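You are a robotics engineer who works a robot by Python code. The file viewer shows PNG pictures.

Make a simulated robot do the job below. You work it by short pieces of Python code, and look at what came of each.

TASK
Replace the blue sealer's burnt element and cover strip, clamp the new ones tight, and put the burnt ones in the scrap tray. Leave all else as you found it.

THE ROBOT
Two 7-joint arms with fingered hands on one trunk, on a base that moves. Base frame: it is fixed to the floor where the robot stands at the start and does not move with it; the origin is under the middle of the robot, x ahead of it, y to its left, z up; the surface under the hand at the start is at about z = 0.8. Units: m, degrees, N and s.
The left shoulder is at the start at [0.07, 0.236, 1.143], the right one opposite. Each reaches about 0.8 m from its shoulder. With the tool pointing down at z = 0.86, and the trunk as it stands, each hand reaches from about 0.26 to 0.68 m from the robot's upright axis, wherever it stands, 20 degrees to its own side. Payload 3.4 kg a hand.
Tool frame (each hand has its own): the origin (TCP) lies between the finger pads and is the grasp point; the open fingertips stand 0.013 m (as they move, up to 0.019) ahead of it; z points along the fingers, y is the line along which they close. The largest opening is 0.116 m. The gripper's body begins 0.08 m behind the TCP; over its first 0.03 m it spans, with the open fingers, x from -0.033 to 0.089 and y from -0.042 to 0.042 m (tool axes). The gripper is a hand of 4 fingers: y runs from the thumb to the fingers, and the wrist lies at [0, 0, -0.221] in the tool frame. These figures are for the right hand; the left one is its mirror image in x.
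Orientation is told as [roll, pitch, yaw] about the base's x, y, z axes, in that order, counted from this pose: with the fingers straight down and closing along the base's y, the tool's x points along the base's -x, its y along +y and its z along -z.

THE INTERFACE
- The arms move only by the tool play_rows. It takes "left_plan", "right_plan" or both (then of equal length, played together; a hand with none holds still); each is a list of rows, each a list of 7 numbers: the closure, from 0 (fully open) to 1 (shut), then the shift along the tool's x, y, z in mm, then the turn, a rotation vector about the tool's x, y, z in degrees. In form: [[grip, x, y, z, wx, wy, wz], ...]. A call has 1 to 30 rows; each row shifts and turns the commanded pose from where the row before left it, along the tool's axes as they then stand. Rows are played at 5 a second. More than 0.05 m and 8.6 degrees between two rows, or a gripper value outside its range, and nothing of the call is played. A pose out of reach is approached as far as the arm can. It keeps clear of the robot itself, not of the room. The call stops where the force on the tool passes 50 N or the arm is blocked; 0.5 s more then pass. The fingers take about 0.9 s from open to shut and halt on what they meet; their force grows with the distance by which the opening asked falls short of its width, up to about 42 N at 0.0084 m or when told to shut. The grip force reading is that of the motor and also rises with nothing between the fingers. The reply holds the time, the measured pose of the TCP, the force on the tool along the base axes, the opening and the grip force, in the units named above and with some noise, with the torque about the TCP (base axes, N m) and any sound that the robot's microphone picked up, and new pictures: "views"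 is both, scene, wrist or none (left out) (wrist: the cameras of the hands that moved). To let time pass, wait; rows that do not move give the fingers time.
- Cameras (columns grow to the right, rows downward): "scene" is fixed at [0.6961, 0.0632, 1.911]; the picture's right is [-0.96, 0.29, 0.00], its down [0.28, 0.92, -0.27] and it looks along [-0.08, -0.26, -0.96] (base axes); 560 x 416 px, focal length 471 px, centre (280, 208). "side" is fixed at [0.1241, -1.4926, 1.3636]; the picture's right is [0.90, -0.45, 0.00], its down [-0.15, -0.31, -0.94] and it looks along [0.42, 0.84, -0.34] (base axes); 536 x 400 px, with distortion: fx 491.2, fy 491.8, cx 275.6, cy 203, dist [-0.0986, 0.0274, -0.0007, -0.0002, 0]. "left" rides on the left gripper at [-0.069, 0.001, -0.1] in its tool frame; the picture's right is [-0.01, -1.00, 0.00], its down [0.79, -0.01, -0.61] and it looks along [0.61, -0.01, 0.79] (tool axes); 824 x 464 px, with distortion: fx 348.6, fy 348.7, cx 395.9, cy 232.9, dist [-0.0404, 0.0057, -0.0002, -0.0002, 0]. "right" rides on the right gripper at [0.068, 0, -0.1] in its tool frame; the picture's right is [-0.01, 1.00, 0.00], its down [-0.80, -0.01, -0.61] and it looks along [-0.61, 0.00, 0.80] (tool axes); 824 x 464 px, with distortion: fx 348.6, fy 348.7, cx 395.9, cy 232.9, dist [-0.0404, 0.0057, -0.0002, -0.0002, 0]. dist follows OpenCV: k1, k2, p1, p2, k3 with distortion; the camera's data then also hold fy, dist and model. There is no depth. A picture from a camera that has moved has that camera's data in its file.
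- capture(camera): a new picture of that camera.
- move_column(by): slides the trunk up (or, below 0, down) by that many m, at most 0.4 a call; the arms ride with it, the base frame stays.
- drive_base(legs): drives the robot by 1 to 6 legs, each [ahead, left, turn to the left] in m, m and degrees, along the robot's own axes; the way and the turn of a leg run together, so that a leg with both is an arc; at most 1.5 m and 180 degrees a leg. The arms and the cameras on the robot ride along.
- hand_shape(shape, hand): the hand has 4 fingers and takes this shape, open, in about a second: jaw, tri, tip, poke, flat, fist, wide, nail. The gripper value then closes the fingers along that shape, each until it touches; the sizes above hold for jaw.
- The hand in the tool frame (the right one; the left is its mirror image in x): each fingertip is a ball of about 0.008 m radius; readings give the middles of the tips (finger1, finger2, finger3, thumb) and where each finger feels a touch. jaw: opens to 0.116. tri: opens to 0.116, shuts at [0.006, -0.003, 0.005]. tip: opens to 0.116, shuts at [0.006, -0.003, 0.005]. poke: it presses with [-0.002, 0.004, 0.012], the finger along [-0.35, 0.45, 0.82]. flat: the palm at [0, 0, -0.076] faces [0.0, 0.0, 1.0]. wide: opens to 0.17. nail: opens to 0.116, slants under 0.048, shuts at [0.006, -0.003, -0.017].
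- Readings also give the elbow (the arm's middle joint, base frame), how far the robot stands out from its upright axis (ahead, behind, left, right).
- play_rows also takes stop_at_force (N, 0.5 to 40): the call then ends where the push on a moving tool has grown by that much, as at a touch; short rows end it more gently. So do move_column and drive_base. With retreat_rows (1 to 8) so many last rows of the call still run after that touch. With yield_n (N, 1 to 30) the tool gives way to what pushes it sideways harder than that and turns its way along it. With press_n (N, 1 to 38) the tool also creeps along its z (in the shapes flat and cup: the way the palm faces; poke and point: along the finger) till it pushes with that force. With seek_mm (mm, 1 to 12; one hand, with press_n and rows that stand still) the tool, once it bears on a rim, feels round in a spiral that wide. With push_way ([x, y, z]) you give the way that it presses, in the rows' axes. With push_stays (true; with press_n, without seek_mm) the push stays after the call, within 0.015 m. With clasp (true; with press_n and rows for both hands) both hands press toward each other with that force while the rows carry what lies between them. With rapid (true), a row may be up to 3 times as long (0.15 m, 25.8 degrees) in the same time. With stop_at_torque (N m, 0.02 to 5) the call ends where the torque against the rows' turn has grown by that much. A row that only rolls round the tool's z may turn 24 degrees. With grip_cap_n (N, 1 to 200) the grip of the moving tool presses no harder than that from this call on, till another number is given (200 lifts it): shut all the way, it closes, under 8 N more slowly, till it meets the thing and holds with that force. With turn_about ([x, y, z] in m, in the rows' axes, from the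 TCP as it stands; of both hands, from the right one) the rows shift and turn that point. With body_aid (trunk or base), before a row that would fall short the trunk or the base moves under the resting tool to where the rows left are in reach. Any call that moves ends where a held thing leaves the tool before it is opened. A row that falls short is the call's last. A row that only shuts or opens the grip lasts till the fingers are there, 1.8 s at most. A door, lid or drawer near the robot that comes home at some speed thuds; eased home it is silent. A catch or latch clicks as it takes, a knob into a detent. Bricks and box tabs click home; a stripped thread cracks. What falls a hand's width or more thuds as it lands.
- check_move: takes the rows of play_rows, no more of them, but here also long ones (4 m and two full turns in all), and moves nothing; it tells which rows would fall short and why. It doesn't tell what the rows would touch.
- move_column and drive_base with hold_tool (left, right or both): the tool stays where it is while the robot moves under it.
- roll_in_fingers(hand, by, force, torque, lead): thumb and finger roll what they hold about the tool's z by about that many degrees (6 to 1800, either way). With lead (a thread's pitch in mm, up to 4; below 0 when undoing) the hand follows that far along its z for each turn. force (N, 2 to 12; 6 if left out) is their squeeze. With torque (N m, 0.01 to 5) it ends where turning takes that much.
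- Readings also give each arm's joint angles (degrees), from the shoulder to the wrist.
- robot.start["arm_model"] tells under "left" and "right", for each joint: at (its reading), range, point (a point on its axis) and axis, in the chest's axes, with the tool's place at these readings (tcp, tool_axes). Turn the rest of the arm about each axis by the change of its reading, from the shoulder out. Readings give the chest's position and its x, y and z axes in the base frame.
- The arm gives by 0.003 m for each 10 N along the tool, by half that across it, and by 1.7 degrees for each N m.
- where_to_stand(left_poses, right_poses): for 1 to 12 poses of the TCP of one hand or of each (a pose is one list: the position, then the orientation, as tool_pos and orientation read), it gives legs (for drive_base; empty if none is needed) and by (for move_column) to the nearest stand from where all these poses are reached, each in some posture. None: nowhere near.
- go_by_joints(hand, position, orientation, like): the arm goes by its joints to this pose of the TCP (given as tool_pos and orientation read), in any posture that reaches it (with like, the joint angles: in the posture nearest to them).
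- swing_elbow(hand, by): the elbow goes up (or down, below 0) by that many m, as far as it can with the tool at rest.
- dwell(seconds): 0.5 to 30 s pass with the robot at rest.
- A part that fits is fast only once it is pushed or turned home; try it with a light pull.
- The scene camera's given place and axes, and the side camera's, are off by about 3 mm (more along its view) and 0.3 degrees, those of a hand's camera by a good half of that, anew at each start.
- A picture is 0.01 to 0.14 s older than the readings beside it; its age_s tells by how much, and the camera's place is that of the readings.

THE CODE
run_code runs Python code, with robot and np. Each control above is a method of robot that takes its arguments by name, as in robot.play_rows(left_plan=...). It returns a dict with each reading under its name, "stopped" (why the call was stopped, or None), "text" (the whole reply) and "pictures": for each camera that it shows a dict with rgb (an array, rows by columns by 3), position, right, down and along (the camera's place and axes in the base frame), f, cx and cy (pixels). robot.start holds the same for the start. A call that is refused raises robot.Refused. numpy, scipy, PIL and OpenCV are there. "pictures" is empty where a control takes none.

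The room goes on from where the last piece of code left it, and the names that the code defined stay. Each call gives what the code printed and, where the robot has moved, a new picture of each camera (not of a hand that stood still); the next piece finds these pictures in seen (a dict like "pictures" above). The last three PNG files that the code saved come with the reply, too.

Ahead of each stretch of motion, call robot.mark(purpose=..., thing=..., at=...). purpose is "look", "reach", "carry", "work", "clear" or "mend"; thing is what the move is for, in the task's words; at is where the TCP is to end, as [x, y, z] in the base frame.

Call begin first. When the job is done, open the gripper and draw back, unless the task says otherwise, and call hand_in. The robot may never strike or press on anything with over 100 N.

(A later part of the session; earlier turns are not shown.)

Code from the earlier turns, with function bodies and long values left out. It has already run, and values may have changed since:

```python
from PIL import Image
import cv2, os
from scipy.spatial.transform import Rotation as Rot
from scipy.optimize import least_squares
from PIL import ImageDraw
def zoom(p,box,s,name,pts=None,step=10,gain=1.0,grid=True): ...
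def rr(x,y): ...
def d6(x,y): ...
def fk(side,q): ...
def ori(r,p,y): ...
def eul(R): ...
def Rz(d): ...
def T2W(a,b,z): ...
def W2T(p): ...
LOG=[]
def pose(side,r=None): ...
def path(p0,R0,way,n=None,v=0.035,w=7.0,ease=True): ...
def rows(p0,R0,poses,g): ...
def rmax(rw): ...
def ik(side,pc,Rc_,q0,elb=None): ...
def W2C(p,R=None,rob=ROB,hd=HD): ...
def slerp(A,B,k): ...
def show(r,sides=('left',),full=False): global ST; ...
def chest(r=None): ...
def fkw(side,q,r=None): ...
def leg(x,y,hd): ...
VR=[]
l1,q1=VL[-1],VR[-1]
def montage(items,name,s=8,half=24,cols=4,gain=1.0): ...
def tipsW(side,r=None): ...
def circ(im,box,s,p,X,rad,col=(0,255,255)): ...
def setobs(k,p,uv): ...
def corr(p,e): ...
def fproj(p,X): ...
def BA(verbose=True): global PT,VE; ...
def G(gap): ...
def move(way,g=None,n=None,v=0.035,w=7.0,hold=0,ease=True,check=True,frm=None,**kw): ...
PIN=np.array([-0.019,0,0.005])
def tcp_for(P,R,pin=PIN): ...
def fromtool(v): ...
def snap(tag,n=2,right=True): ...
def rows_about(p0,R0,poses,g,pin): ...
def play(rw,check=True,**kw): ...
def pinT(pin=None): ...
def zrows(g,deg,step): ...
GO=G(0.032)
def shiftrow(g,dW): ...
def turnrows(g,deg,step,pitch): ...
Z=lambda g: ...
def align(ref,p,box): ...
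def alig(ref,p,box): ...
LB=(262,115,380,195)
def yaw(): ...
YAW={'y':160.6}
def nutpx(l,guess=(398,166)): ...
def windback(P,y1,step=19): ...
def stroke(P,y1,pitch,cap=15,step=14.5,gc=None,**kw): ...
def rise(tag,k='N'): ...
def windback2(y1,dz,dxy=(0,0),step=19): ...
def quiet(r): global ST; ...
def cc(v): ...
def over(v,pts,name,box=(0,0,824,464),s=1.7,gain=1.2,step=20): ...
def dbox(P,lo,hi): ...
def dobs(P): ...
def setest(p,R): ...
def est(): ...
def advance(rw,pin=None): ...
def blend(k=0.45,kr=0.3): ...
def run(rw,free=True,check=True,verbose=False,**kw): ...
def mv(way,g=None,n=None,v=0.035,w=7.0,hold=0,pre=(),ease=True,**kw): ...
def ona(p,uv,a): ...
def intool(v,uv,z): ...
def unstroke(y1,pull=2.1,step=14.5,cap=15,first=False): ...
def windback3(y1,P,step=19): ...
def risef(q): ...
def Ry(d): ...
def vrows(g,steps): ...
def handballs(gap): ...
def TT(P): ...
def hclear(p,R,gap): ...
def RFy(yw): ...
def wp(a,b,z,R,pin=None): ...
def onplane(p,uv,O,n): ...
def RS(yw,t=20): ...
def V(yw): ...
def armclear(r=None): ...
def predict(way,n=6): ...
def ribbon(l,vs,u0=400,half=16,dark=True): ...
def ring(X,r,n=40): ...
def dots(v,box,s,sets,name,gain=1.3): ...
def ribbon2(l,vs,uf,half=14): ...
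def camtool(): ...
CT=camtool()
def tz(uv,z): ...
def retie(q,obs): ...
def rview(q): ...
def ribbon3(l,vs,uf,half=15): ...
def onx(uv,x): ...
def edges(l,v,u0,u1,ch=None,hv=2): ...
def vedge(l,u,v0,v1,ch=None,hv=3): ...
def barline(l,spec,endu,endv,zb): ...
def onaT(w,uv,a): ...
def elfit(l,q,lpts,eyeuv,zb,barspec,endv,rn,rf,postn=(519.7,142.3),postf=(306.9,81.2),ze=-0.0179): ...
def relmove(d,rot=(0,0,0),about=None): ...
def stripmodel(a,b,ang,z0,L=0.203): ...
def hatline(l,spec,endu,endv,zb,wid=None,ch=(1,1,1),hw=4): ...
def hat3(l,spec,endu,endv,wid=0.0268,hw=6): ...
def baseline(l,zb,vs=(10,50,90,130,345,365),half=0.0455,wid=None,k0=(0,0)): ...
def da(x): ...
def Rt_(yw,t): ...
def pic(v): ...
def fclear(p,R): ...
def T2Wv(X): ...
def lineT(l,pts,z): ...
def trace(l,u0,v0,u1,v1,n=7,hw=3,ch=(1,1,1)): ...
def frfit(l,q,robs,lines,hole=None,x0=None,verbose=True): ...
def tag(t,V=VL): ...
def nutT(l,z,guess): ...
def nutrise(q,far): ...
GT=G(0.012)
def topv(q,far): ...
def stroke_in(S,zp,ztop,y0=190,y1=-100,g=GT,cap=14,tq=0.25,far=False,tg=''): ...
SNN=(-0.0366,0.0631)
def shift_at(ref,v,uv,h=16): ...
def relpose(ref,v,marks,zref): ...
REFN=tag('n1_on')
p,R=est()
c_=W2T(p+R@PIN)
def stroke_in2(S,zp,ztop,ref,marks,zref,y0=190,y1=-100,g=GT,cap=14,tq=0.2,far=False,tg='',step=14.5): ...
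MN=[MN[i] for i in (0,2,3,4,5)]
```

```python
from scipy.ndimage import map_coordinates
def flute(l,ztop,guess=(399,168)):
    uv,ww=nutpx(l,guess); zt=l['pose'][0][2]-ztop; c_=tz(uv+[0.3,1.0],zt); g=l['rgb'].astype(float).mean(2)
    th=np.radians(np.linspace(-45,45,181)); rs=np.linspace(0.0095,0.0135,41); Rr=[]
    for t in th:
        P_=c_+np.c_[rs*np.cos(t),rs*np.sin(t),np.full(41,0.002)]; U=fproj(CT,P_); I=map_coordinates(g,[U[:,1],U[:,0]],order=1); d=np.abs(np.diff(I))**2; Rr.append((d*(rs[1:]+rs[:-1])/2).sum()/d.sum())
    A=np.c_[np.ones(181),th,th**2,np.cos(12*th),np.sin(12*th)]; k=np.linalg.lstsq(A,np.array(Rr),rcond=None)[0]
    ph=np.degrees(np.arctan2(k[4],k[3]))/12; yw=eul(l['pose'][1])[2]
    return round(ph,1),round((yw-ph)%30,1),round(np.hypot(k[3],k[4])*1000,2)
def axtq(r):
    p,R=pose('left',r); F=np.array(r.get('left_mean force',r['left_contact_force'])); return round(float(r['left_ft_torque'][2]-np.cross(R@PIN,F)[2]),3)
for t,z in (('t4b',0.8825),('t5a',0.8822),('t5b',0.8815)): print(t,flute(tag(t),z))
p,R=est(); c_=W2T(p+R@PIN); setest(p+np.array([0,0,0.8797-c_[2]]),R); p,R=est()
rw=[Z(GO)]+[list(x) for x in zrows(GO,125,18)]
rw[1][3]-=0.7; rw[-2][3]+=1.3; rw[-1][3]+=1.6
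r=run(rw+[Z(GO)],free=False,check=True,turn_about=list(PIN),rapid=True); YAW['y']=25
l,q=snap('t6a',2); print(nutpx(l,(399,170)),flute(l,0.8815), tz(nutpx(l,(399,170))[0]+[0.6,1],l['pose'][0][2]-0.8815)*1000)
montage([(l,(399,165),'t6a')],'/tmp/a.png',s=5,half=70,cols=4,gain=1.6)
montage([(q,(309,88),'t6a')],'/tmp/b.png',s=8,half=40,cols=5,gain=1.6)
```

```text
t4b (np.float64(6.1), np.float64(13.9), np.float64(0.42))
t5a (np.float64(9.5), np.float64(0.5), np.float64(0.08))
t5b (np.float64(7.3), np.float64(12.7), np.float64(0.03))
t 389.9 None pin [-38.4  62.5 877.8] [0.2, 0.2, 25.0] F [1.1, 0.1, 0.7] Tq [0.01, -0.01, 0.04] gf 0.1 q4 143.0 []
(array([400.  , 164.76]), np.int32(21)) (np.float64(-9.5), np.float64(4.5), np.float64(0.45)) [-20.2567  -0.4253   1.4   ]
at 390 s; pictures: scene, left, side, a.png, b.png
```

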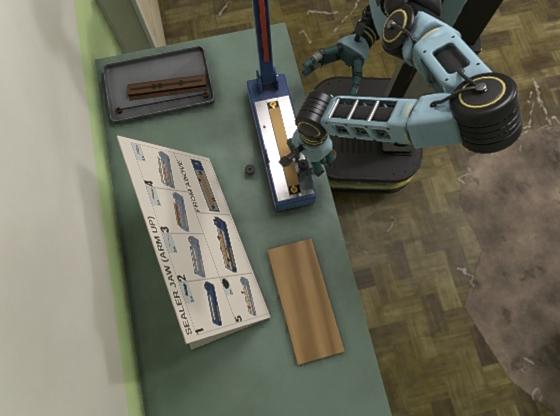

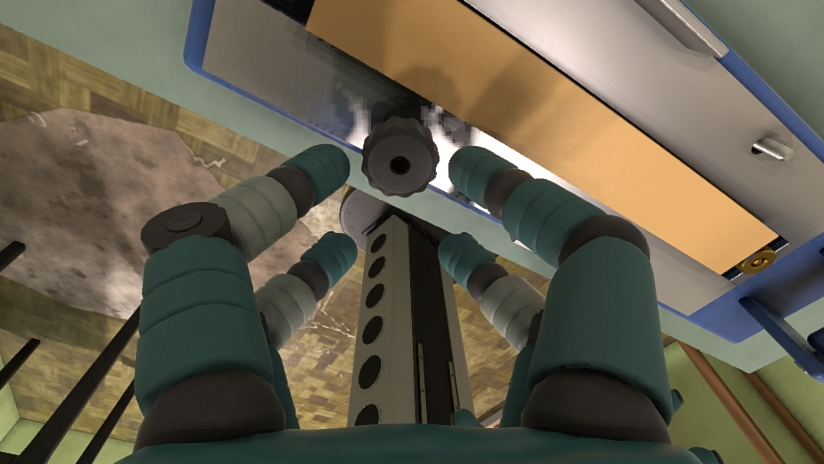

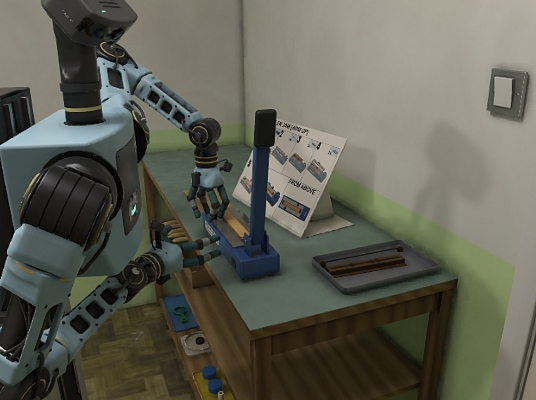

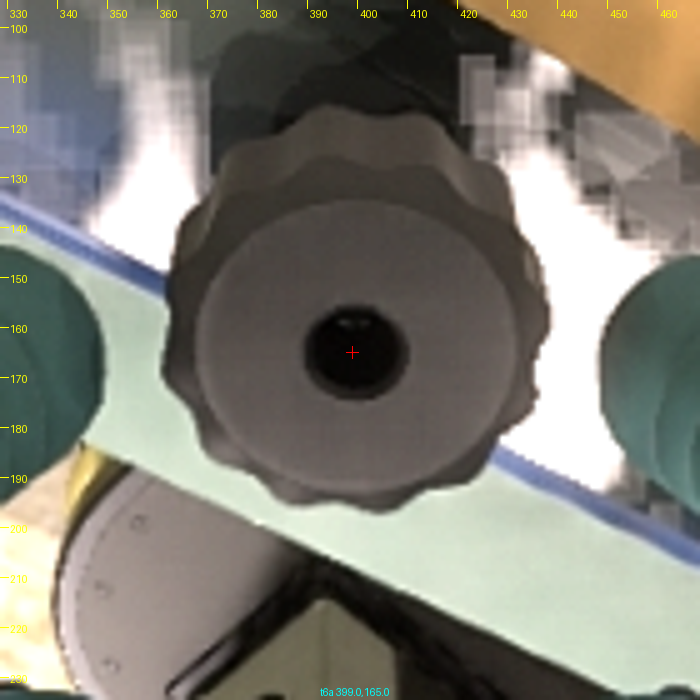

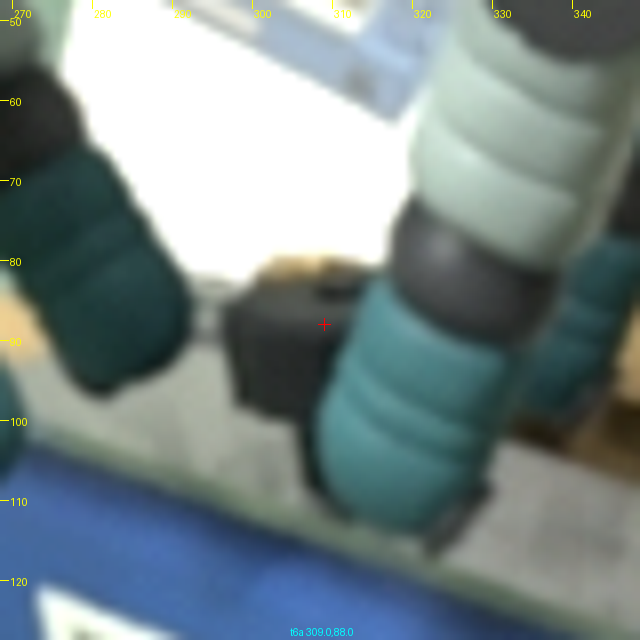

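```python
r=run([[GO,-1.4,-0.4,0.3,0,0,0]],free=False,check=False)
r=run([Z(1.0)]*3,free=False,check=False,grip_cap_n=25)
if r['left_grasp_force']<20: r=run([Z(1.0)]*3,free=False,check=False)
print(r['left_fingertips'],r.get('left_touch'),axtq(r))
la,q=snap('t6g',2)
if r['left_grasp_force']>=20:
    r=run(turnrows(1.0,-60,3,0.8),free=False,check=True,turn_about=list(PIN),stop_at_torque=0.25)
    print(r['text'].split('right_tool_pos')[0],axtq(r))
l,q=snap('t6b',2)
print(flute(la,0.8815),flute(l,0.8815))
montage([(la,(399,165),'before'),(l,(399,165),'after')],'/tmp/a.png',s=5,half=70,cols=4,gain=1.6)
```

```text
t 390.7 None pin [-37.   63.6 878. ] [0.0, 0.2, 24.9] F [0.6, -0.3, 0.1] Tq [0.03, 0.0, 0.0] gf 0.0 q4 142.7 []
t 392.3 None pin [-37.   63.5 877.9] [0.0, 0.2, 24.9] F [0.05, -0.26, 0.17] Tq [0.0, 0.0, 0.05] gf 25.3 q4 142.7 []
[[-0.0184, 0.0186, 0.0039], [0.0191, 0.0049, 0.0043], [0.0196, -0.0061, 0.0045], [-0.0182, -0.0189, 0.005]] [[-0.0202, 0.0133, 0.0046], None, None, [-0.018, -0.0129, 0.0052]] 0.055
t 397.0 None pin [-37.7  65.2 877.9] [0.1, 0.6, -34.9] F [-4.7, 4.0, 0.8] Tq [0.1, 0.04, 0.13] gf 24.6 q4 140.7 []
clock: 397.0
left_tool_pos: [0.5118, -0.2848, 0.8831]
left_orientation: [0.1, 0.6, -34.9]
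left_contact_force: [-4.7, 4.0, 0.8]
left_ft_torque: [0.1, 0.04, 0.13]
left_finger_gap: 0.0141
left_grasp_force: 24.6
left_shape: tip
left_fingertips: [[-0.0191, 0.0175, 0.0042], [0.0191, 0.0049, 0.0043], [0.0181, -0.0044, 0.0042], [-0.0175, -0.0173, 0.0038]]
left_touch: [[-0.0204, 0.0127, 0.0045], -, -, [-0.0199, -0.0117, 0.0039]]
left_joint angles: [34.3, 128.4, -58.8, 140.7, -81.7, 56.4, -87.2]
left_elbow: [0.2976, -0.156, 1.2681]
 0.119
(np.float64(-9.9), np.float64(4.8), np.float64(0.44)) (np.float64(14.3), np.float64(10.8), np.float64(0.37))
at 397 s; pictures: scene, right, left, side, a.png
```

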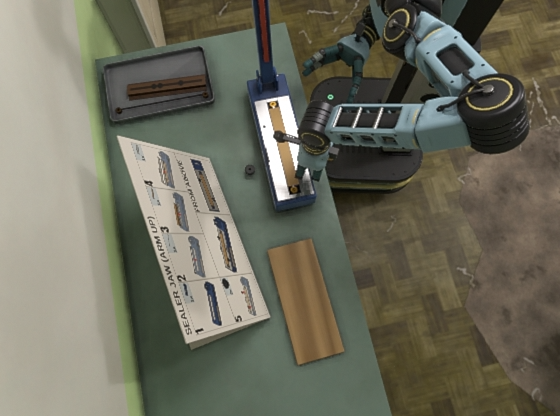

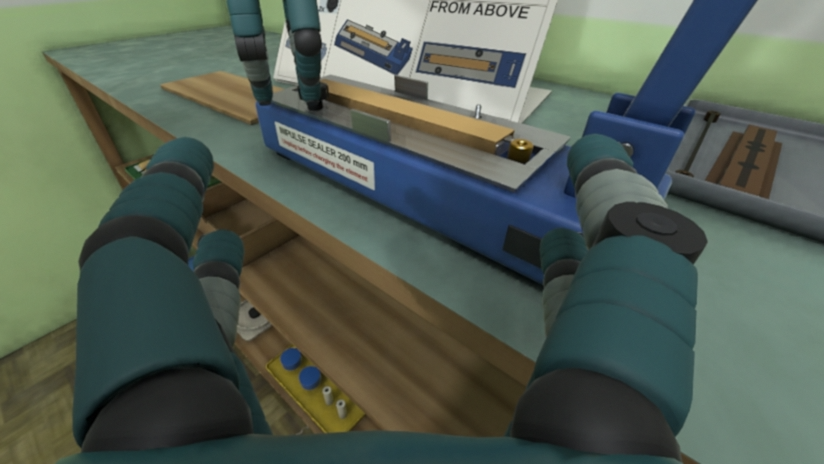

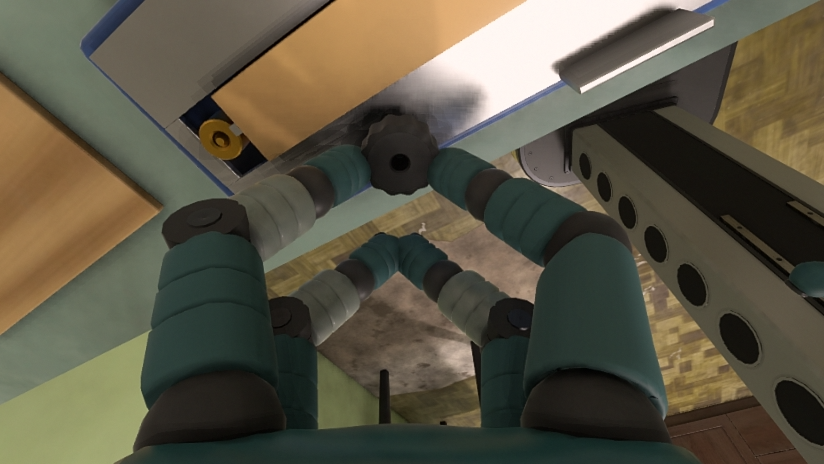

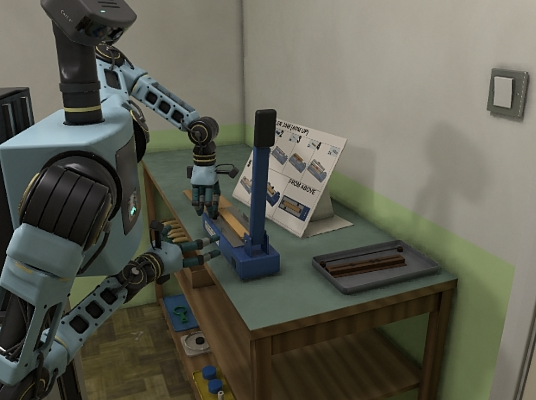

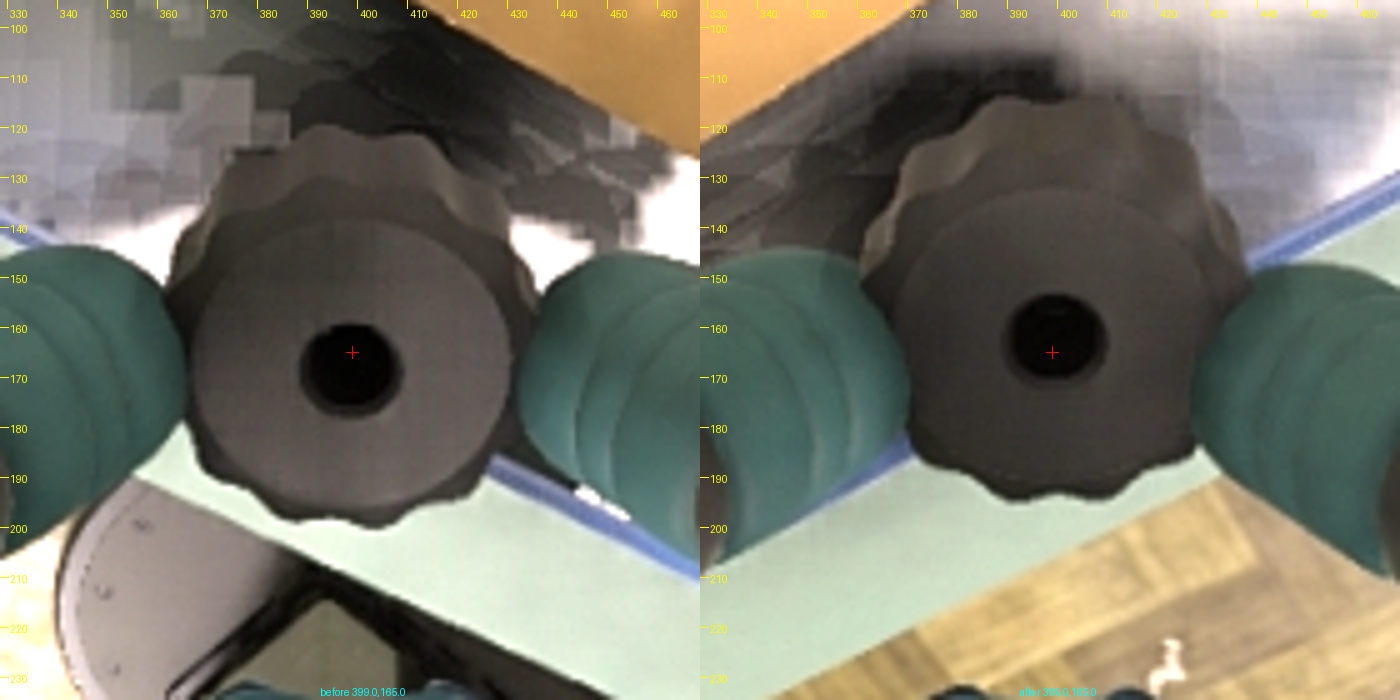

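```python
for r_ in LOG:
    if (r_['clock']>335 or 20<r_['clock']<165) and r_['left_grasp_force']>1.5: print(r_['clock'],axtq(r_),r_['left_grasp_force'],r_['left_orientation'][2])
def rect(v,uv,zt,R_=0.016,n=400,dz=0.002):
    c_=tz(uv,zt); xs=np.linspace(-R_,R_,n); X,Y=np.meshgrid(xs,xs,indexing='ij'); P_=c_+np.c_[X.ravel(),-Y.ravel(),np.full(n*n,dz)]; U=fproj(CT,P_).astype(np.float32)
    return cv2.remap(v['rgb'],U[:,0].reshape(n,n),U[:,1].reshape(n,n),cv2.INTER_CUBIC)
its=[(tag('n1_pre'),(393.5,141.7),0.0219),(tag('t6a'),(399.8,165.2),0.0014),(la,(398.7,168.7),0.0012),(l,(399.5,162.3),0.0012)]
M=Image.new('RGB',(1600,400))
for i,(v,uv,zt) in enumerate(its):
    im=Image.fromarray((rect(v,uv,zt).astype(float)*2).clip(0,255).astype(np.uint8)); d=ImageDraw.Draw(im)
    for a in range(0,360,30): d.line([200+165*np.sin(np.radians(a)),200+165*np.cos(np.radians(a)),200+195*np.sin(np.radians(a)),200+195*np.cos(np.radians(a))],fill=(255,0,0))
    M.paste(im,(i*400,0))
M.save('/tmp/a.png')
```

```text
40.0 -0.049 1.9 160.6
50.2 -0.01 8.5 -170.2
51.7 0.011 6.4 -170.2
63.0 -0.007 5.5 -170.5
72.8 -0.055 8.8 -170.1
82.5 -0.003 15.0 -170.1
93.8 0.003 14.8 -170.1
96.9 0.007 15.8 176.5
99.3 -0.019 15.4 176.5
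112.7 -0.048 11.1 -170.2
123.1 -0.07 14.7 -169.7
132.6 -0.048 9.3 -169.9
142.8 -0.015 11.9 -169.8
153.4 -0.045 11.6 -169.6
164.4 0.006 15.3 -169.8
336.4 -0.017 6.4 -169.7
339.0 -0.038 6.9 -169.7
344.3 0.052 4.7 -99.9
354.0 0.008 14.0 -100.2
363.6 0.004 10.2 -100.4
375.6 0.005 5.1 -100.0
386.8 0.114 13.6 -100.0
392.3 0.055 25.3 24.9
397.0 0.119 24.6 -34.9
at 397 s; pictures: a.png
```

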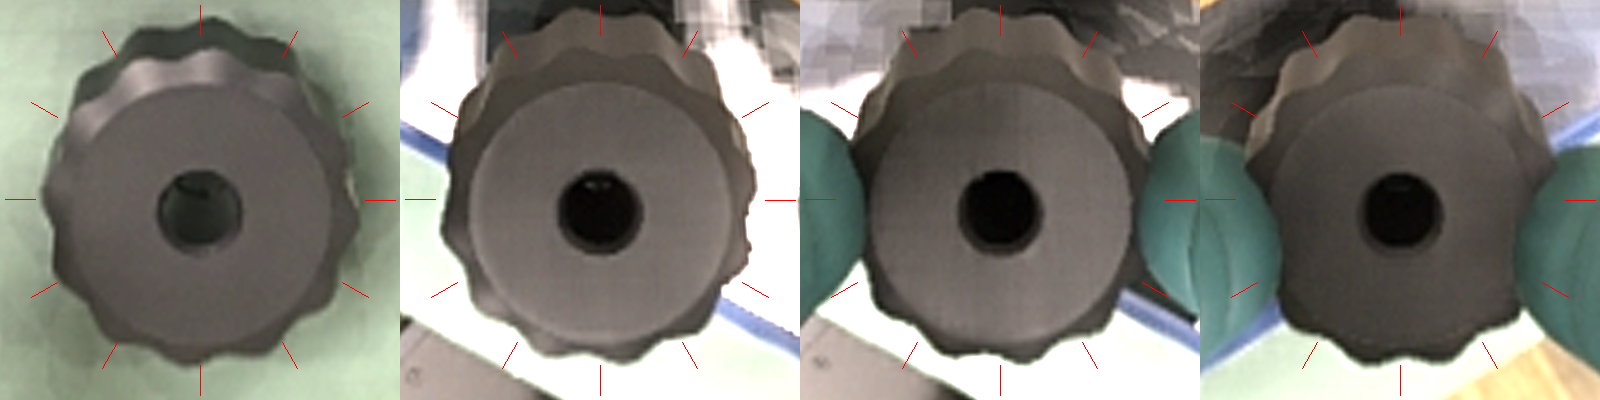

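```python
lb=l
r=run(turnrows(1.0,-10,2.5,0.8)+[Z(1.0)]*2,free=False,check=True,turn_about=list(PIN),stop_at_torque=0.2)
print(r['left_fingertips'],r.get('left_touch'),axtq(r))
l,q=snap('t6c',3)
print(flute(lb,0.8815,(399,162)),flute(l,0.8815,(399,162)),nutpx(lb,(399,162)),nutpx(l,(399,162)))
montage([(lb,(399,165),'before'),(l,(399,165),'after')],'/tmp/a.png',s=5,half=70,cols=4,gain=1.6)
```

```text
t 398.2 None pin [-38.3  65.1 878. ] [0.2, 0.4, -45.0] F [-4.78, 2.85, -0.1] Tq [0.04, 0.05, 0.09] gf 24.6 q4 140.1 []
[[-0.0191, 0.0175, 0.0042], [0.0191, 0.0049, 0.0043], [0.0181, -0.0044, 0.0042], [-0.0175, -0.0173, 0.0038]] [[-0.0205, 0.0121, 0.0055], None, None, [-0.0203, -0.012, 0.0037]] 0.116
(np.float64(13.6), np.float64(11.5), np.float64(0.31)) (np.float64(13.1), np.float64(1.9), np.float64(0.42)) (array([399.5, 161.2]), np.int32(20)) (array([400.  , 161.76]), np.int32(21))
at 398 s; pictures: scene, left, side, a.png
```

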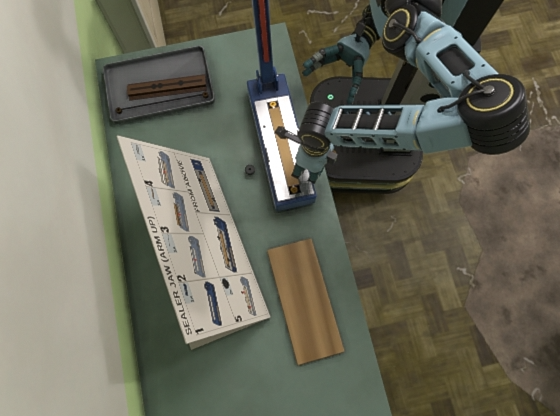

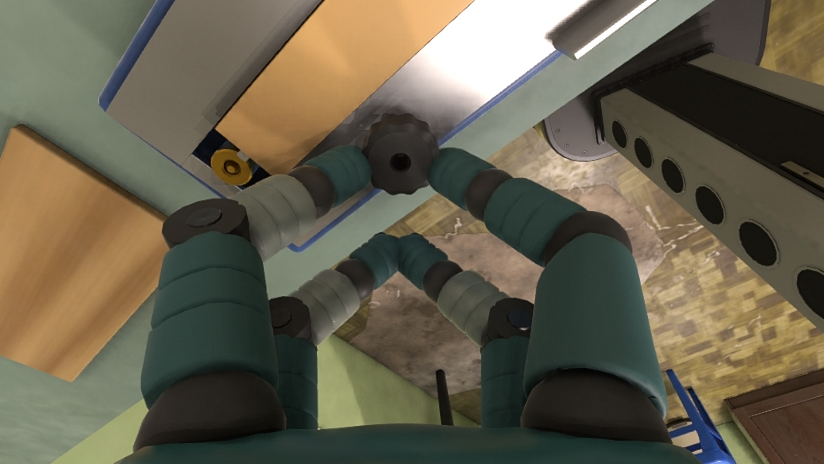

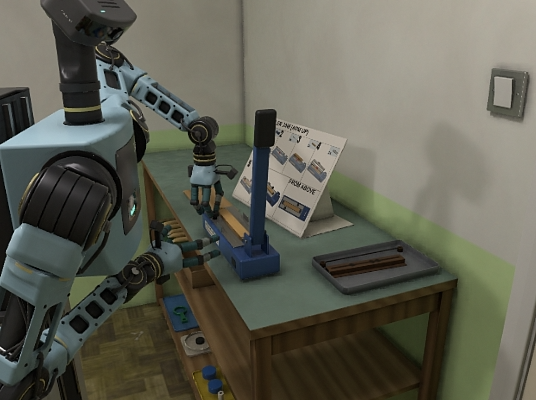

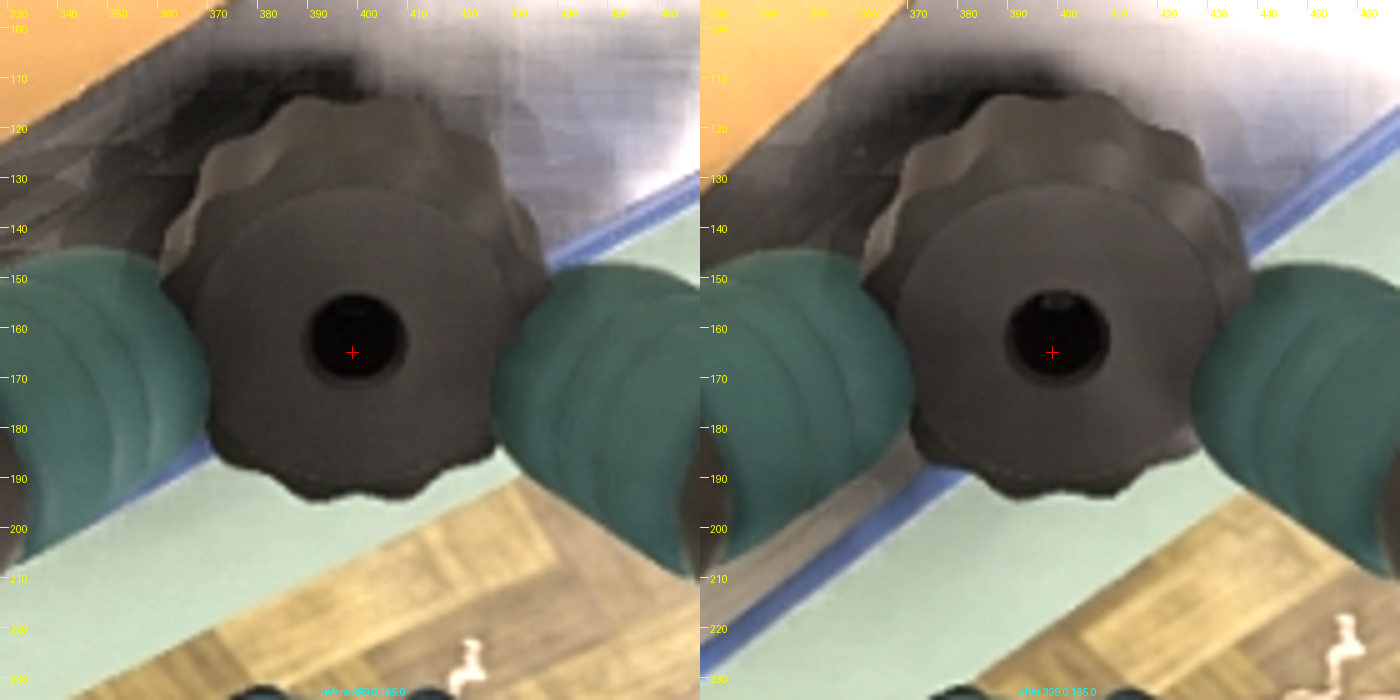

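```python
x=robot.capture(camera='left'); print([k for k in x if k!='pictures']); print(x['text'][:600])
print([ (r_['clock'],k) for r_ in LOG for k in r_ if 'sound' in k or 'heard' in k][:10])
print(set(k for r_ in LOG for k in r_)-set(robot.start.keys()))
for r_ in LOG[:8]: print(r_['clock'],[ln for ln in r_['text'].split('\n') if ln.split(':')[0] not in robot.start])
```

```text
['stopped', 'text', 'taken']
taken
[]
{'stopped in row 13 (left hand)', 'stopped in row 9 (left hand)', 'stopped in row 6 (left hand)', 'stopped in row 10 (left hand)', 'right hand out of reach, approached as far as the arm can', 'fingers rolled', 'left_touch', "right joints allow a turn about the tool's z of", 'stopped in row 8 (left hand)', "left joints allow a turn about the tool's z of", 'right_mean force', 'strokes', 'left_mean force', 'stopped in row 7 (left hand)'}
1.5 ['right hand out of reach, approached as far as the arm can: row 1']
2.4 []
9.1 ["left joints allow a turn about the tool's z of: [120.0, -220.0]", "right joints allow a turn about the tool's z of: [160.0, -360.0]"]
12.5 []
14.0 []
15.3 ["left joints allow a turn about the tool's z of: [120.0, -220.0]"]
16.6 ["left joints allow a turn about the tool's z of: [120.0, -220.0]"]
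31.9 ['left_mean force: [-1.33, -6.28, 0.79]', 'left_touch: [-, -, -, [-0.0174, -0.0268, 0.0142]]', 'right_mean force: [-0.08, 0.04, -0.11]', 'fingers rolled: -74.0', 'strokes: 2']
at 398 s; pictures: none, as the robot has not moved
```

```python
p,R=est(); print(W2T(p+R@PIN))
rw=[Z(GO)]+[list(x) for x in zrows(GO,75,19)]; rw[1][3]-=0.6
r=run(rw+[Z(GO)],free=False,check=True,turn_about=list(PIN),rapid=True); YAW['y']=30
l,q=snap('t7a',2); uv,ww=nutpx(l,(399,168)); d=(tz(uv+[0.2,0.5],l['pose'][0][2]-0.8813)-np.array([-0.0186,0,0]))*1000; print(uv,d,flute(l,0.8813))
if np.hypot(*d[:2])>0.6: r=run([[GO,d[0],d[1],0,0,0,0]],free=False,check=False)
r=run([Z(1.0)]*3,free=False,check=False,grip_cap_n=25)
la,q=snap('t7g',2); print(r.get('left_touch'),axtq(r),flute(la,0.8813),nutpx(la,(399,166)))
def tighten(maxdeg,target=0.25,ch=25,tg='t'):
    done=0; t0=0.0
    while done<maxdeg-1:
        r=run(turnrows(1.0,-ch,3.6,0.8),free=False,check=False,turn_about=list(PIN),stop_at_torque=float(max(0.08,target+0.03-t0))); done+=ch
        l,q=snap(tg,2); t0=axtq(r); print('   turned',done,'torque',t0,'flute',flute(l,0.8813,(399,165)),'px',nutpx(l,(399,165))[0])
        if r['stopped'] or t0>target-0.03: break
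    return r
r=tighten(75,tg='t7b')
```

```text
[-0.0352  0.0634  0.877 ]
t 401.7 None pin [-35.2  64.3 879.2] [0.2, 0.3, 29.8] F [-0.4, -0.2, -0.5] Tq [0.01, -0.02, 0.0] gf 0.1 q4 142.4 []
[399.5 170.2] [ 0.9264 -0.1974  3.    ] (np.float64(-2.7), np.float64(2.5), np.float64(0.39))
t 402.2 None pin [-35.9  61.7 878.4] [0.0, 0.2, 29.7] F [-0.6, 0.4, -0.2] Tq [0.04, -0.01, -0.01] gf 0.2 q4 142.6 []
t 403.8 None pin [-36.2  61.7 878.3] [0.1, 0.2, 29.7] F [0.05, 0.1, 0.24] Tq [0.01, -0.03, -0.02] gf 12.6 q4 142.6 []
[[-0.0179, 0.0119, 0.005], None, None, None] -0.021 (np.float64(-3.4), np.float64(3.1), np.float64(0.45)) (array([399.  , 167.76]), np.int32(21))
t 405.9 None pin [-37.1  63.8 877.3] [0.2, 0.2, 5.2] F [-0.9, 1.1, -0.8] Tq [0.06, 0.08, 0.09] gf 25.2 q4 142.7 []
   turned 25 torque 0.068 flute (np.float64(-7.5), np.float64(12.7), np.float64(0.35)) px [399.   167.76]
t 407.7 None pin [-36.4  63.2 877. ] [0.0, 0.1, -19.7] F [0.4, 2.9, -0.5] Tq [0.08, 0.0, 0.18] gf 24.9 q4 141.8 []
   turned 50 torque 0.126 flute (np.float64(-7.9), np.float64(18.2), np.float64(0.46)) px [399.   168.64]
t 409.6 None pin [-35.8  64.  877.9] [0.2, 0.6, -44.7] F [0.0, 3.1, 0.1] Tq [0.1, 0.05, 0.12] gf 25.2 q4 140.3 []
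   turned 75 torque 0.078 flute (np.float64(-9.6), np.float64(24.9), np.float64(0.45)) px [398.5 168.2]
at 410 s; pictures: scene, right, side
```

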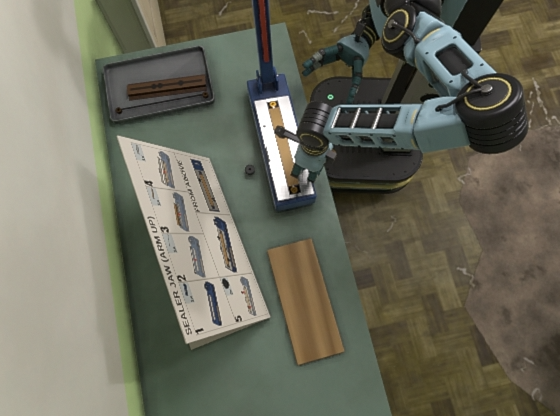

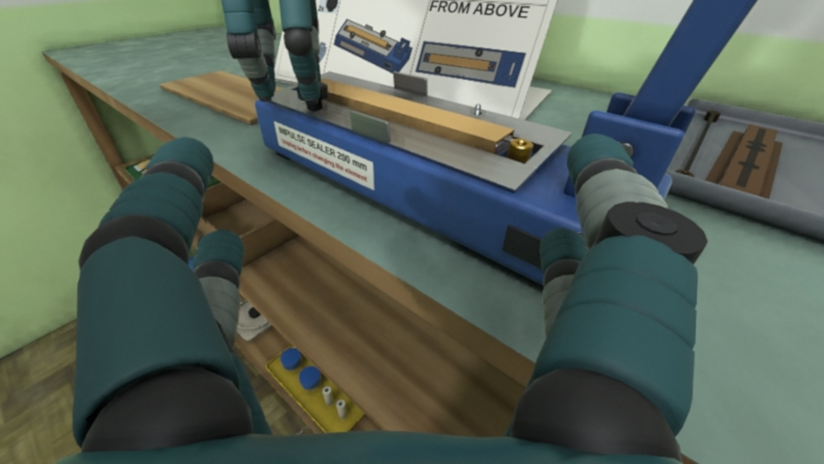

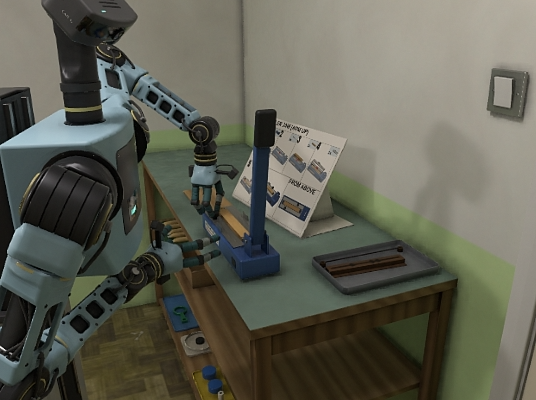

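```python
tg_=['n1_pre','t4b','t5a','t5b','t6b','t6c']
ims=[tag(t,VR) for t in tg_]+[v for v in VR if v['tag']=='t7b']
names=tg_+['7b1','7b2','7b3']
M=Image.new('RGB',(1590,1050))
for i,(v,n) in enumerate(zip(ims,names)):
    a,_=alig(tag('n1_pre',VR),v,LB); im=zoom(a,(370,60,582,200),2.5,'/tmp/_a.bmp',gain=1.3,step=20); ImageDraw.Draw(im).text((250,330),n,fill=(0,255,255)); M.paste(im,((i%3)*530,(i//3)*350))
    print(n,'far tab top',round(vedge(a,410,68,88,hv=3),2),'near tab',round(vedge(a,370,104,118,hv=2),2),'far corner edge',round(vedge(a,555,124,144,ch=(1,-1,0.5),hv=2),2),'near edge',round(vedge(a,490,172,190,ch=(1,0,-1),hv=2),2))
M.save('/tmp/a.png')
zoom(q,(240,50,600,230),4.4,'/tmp/b.png',gain=1.4)
```

```text
n1_pre far tab top 68.64 near tab 104.68 far corner edge 136.39 near edge 185.28
t4b far tab top 81.72 near tab 104.67 far corner edge 136.5 near edge 184.46
t5a far tab top 81.61 near tab 104.69 far corner edge 136.37 near edge 183.63
t5b far tab top 80.47 near tab 104.63 far corner edge 134.88 near edge 183.72
t6b far tab top 78.55 near tab 104.66 far corner edge 132.19 near edge 184.32
t6c far tab top 78.14 near tab 104.7 far corner edge 131.72 near edge 184.32
7b1 far tab top 76.19 near tab 104.6 far corner edge 129.2 near edge 184.41
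7b2 far tab top 75.56 near tab 104.65 far corner edge 128.14 near edge 184.29
7b3 far tab top 75.24 near tab 104.65 far corner edge 127.58 near edge 184.29
at 410 s; pictures: a.png, b.png
```

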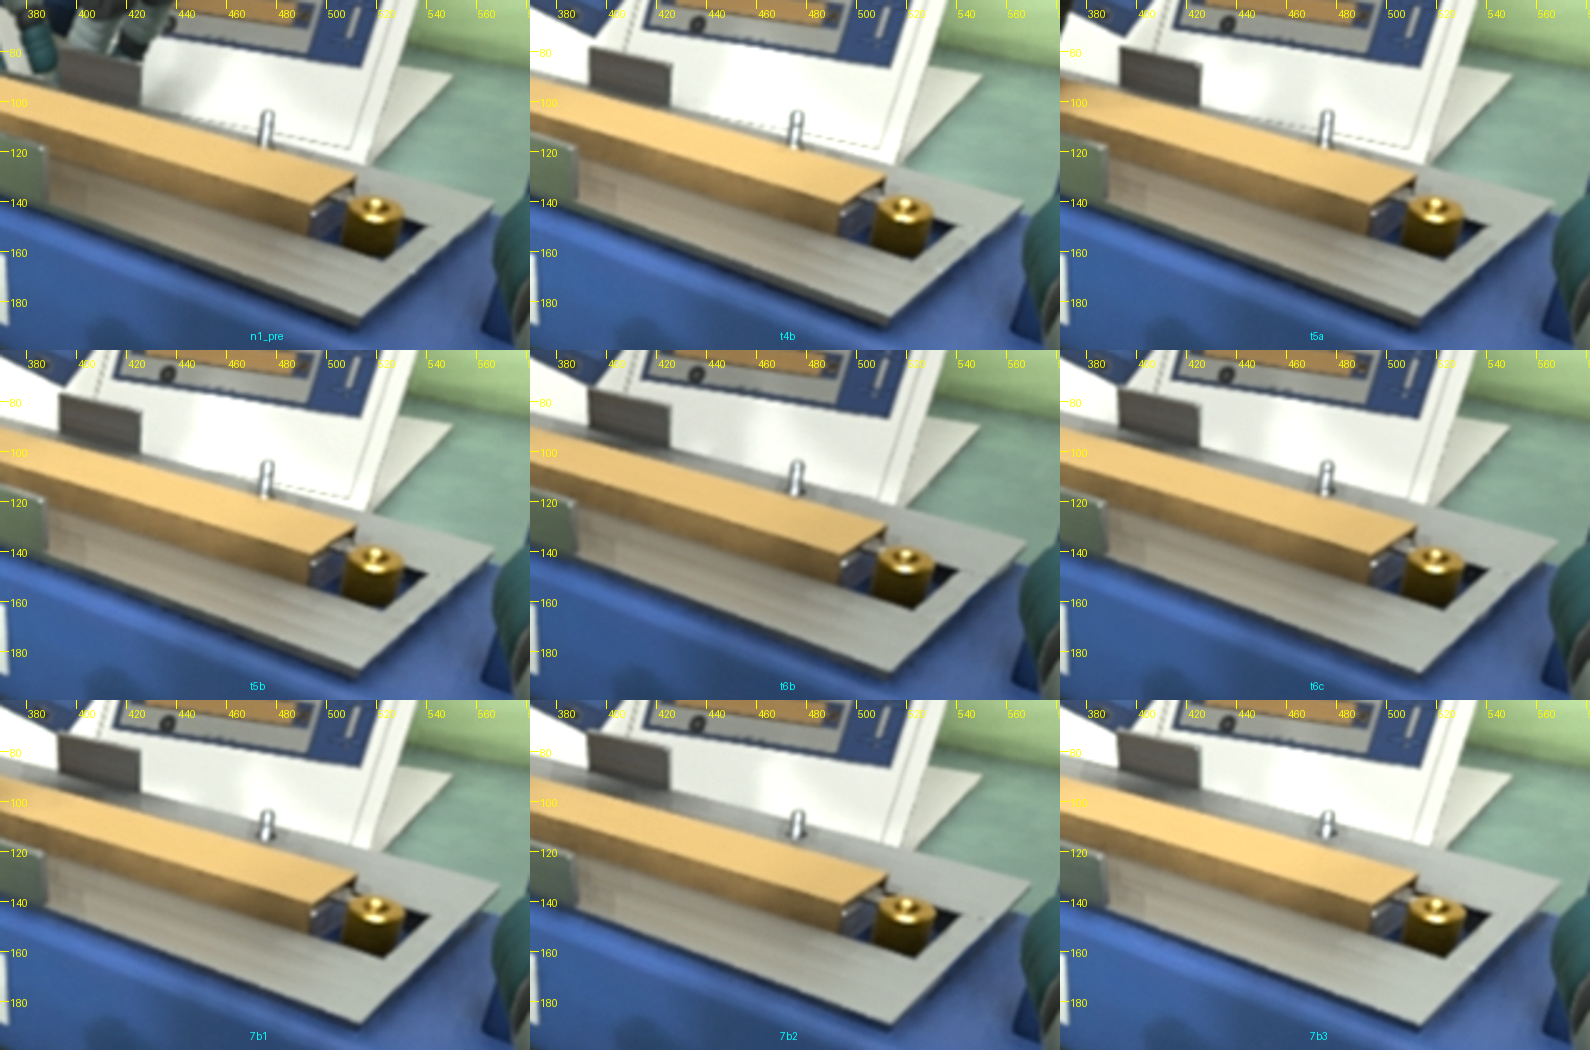

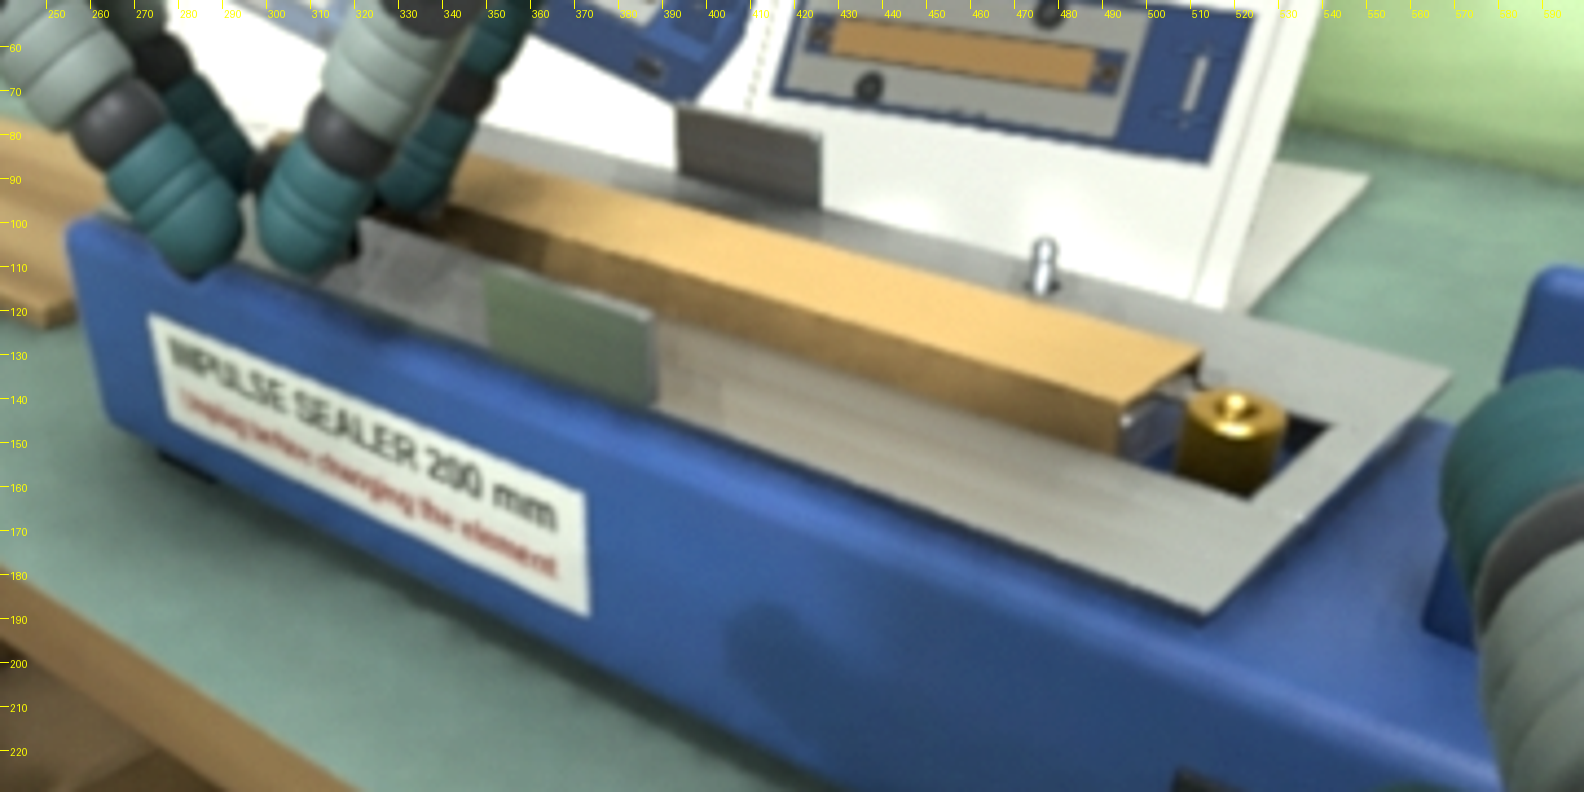

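```python
ref=tag('n1_pre',VR)
def tilt(v):
    a,_=alig(ref,v,LB)
    return [round(float(x),2) for x in (vedge(a,418,74,90,hv=2),vedge(a,358,103,113,ch=(0,1,-1),hv=2),vedge(a,555,124,144,ch=(1,-1,0.5),hv=2),vedge(a,490,170,181,ch=(1,1,0),hv=2),vedge(a,275,86,96,ch=(1,0,-1),hv=2))]
for v in VR[:38]+[tag(t,VR) for t in ('fr2_down','n1_pre','t4b','t5a','t5b','t6b','t6c','t7b')]:
    try: print(v['tag'],tilt(v))
    except Exception as e: print(v['tag'],'x')
M=Image.new('RGB',(1584,1056))
for i,v in enumerate([q1,tag('nutF_pre',VR),tag('fr_pre',VR),tag('t5b',VR)]):
    a,_=alig(ref,v,LB); im=zoom(a,(240,55,580,205),2.33,'/tmp/_a.bmp',gain=1.3,step=20); M.paste(im,((i%2)*792,(i//2)*352))
M.crop((0,0,1584,704)).save('/tmp/a.png')
```

```text
drive1 [83.84, 104.27, 141.86, 178.95, 91.83]
stand [83.07, 110.68, 136.1, 177.46, 86.81]
nutN_pre [83.5, 110.04, 136.64, 177.58, 86.68]
nutN_at [83.45, 110.17, 136.55, 177.56, 86.79]
nutN_r1 [83.43, 110.22, 136.47, 177.27, 93.96]
nutN_s1 [83.54, 110.3, 136.55, 177.4, 88.24]
nutN_s1e [83.78, 109.33, 136.93, 176.98, 86.81]
n2a [83.34, 109.86, 136.77, 176.75, 92.26]
n2b [83.51, 109.02, 136.93, 175.68, 87.06]
n2c [83.44, 108.54, 136.85, 175.76, 87.27]
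n3a [83.59, 108.48, 136.92, 175.68, 94.63]
n3b [83.68, 107.3, 137.03, 174.43, 87.28]
n4a [83.58, 107.93, 137.01, 174.77, 93.75]
n4b [83.61, 107.58, 137.12, 174.83, 87.25]
n5a [83.55, 107.6, 137.15, 174.7, 94.97]
n5b [83.55, 107.76, 137.03, 174.82, 89.27]
n6a [83.53, 107.64, 137.03, 174.65, 89.55]
n6b [83.66, 107.97, 137.16, 174.66, 87.1]
nut1_over [79.85, 107.78, 137.06, 174.7, 89.3]
nut1_down [82.7, 107.86, 136.89, 174.71, 87.38]
nut1_left [82.42, 107.89, 137.0, 174.74, 87.16]
nutF_pre [80.48, 107.66, 136.94, 179.27, 87.16]
f0a [78.69, 107.95, 137.06, 179.26, 87.13]
f0b [82.79, 110.09, 135.83, 177.31, 86.95]
f1a [77.56, 109.94, 135.9, 177.49, 86.89]
f1b [83.0, 110.18, 136.02, 177.48, 86.88]
f2a [80.42, 110.44, 135.87, 177.44, 86.97]
f2b [82.88, 109.86, 136.05, 177.49, 86.98]
f3a [79.47, 109.98, 135.94, 177.37, 87.01]
f3b [83.02, 110.42, 135.87, 177.49, 86.98]
f4a [79.24, 110.25, 135.99, 177.46, 86.9]
f4b [82.78, 110.15, 135.69, 177.2, 86.98]
f5a [78.14, 110.03, 136.01, 177.48, 86.91]
f5b [82.84, 110.16, 135.86, 177.75, 86.98]
nut2_down [81.86, 109.73, 135.96, 177.01, 86.99]
nut2_left [75.1, 109.8, 135.98, 177.25, 86.99]
fr_pre [83.01, 109.87, 136.11, 177.01, 86.95]
fr_at [80.79, 105.24, 136.14, 177.0, 86.95]
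fr2_down [78.96, 104.52, 136.22, 177.35, 86.75]
n1_pre [82.43, 107.84, 136.39, 177.74, 86.72]
t4b [83.44, 107.47, 136.5, 177.74, 86.74]
t5a [83.47, 107.38, 136.37, 177.63, 86.73]
t5b [82.18, 108.31, 134.88, 178.46, 86.77]
t6b [79.99, 109.58, 132.19, 179.61, 86.74]
t6c [79.79, 109.53, 131.72, 179.55, 86.77]
t7b [76.65, 110.35, 127.58, 180.24, 86.77]
at 410 s; pictures: a.png
```

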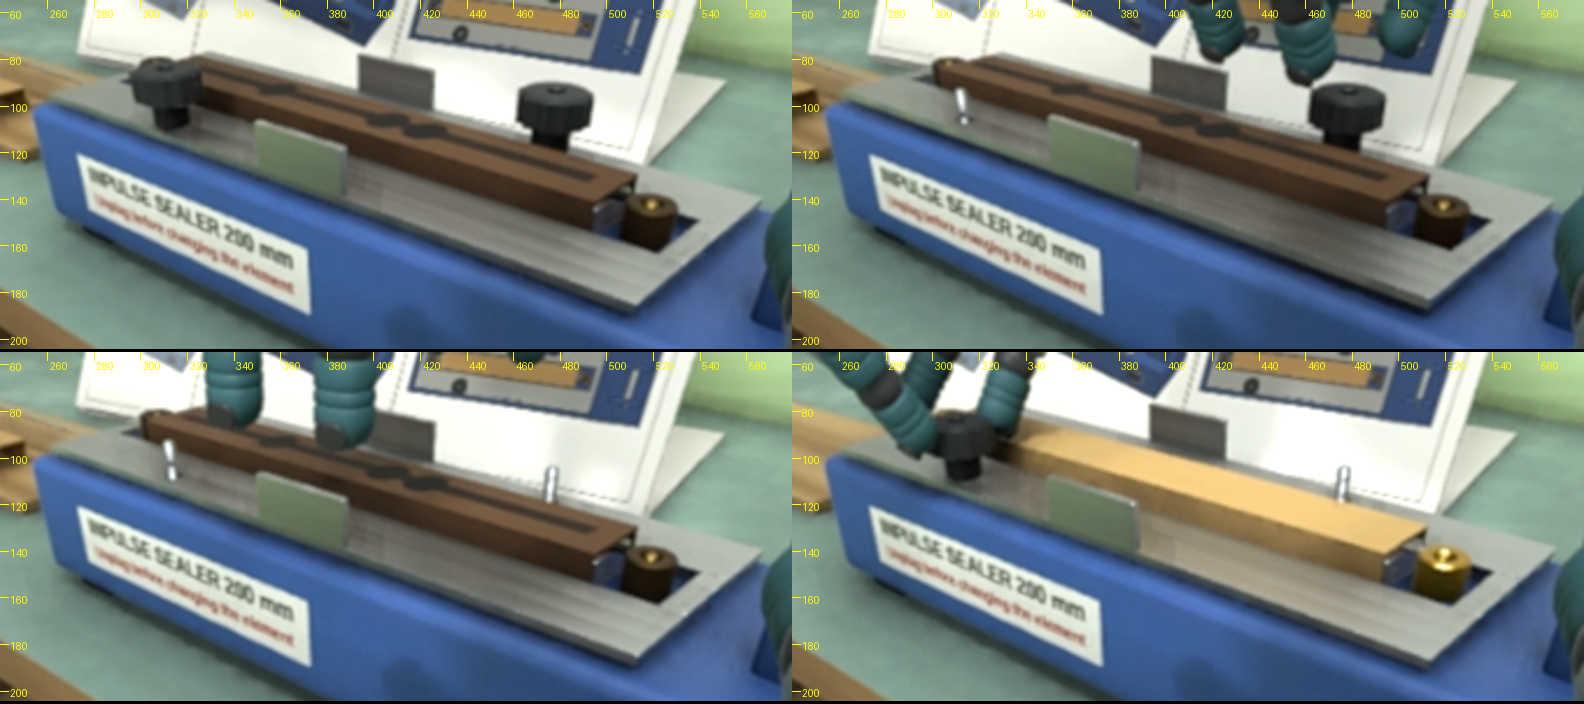

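```python
p,R=est()
robot.mark(purpose='mend',thing='first thumb nut',at=[float(x) for x in wp(-0.0366,0.063,0.878,ori(0,0,43))[0]])
r=run(turnrows(1.0,87,7.3,0.8),free=False,check=True,turn_about=list(PIN),stop_at_torque=0.35)
l,q=snap('t8b',3); print(axtq(r),flute(l,0.8813,(399,167)),nutpx(l,(399,167)),tilt(q))
zoom(q,(240,50,600,230),4.4,'/tmp/b.png',gain=1.4)
```

```text
t 412.7 None pin [-36.6  62.5 879.3] [0.3, 0.1, 41.7] F [-0.2, -0.2, -0.1] Tq [-0.06, 0.09, -0.03] gf 24.3 q4 142.6 []
-0.03 (np.float64(-1.5), np.float64(13.2), np.float64(0.29)) (array([399.5, 168.2]), np.int32(20)) [78.73, 112.42, 130.23, 179.64, 91.6]
at 413 s; pictures: scene, left, side, b.png
```

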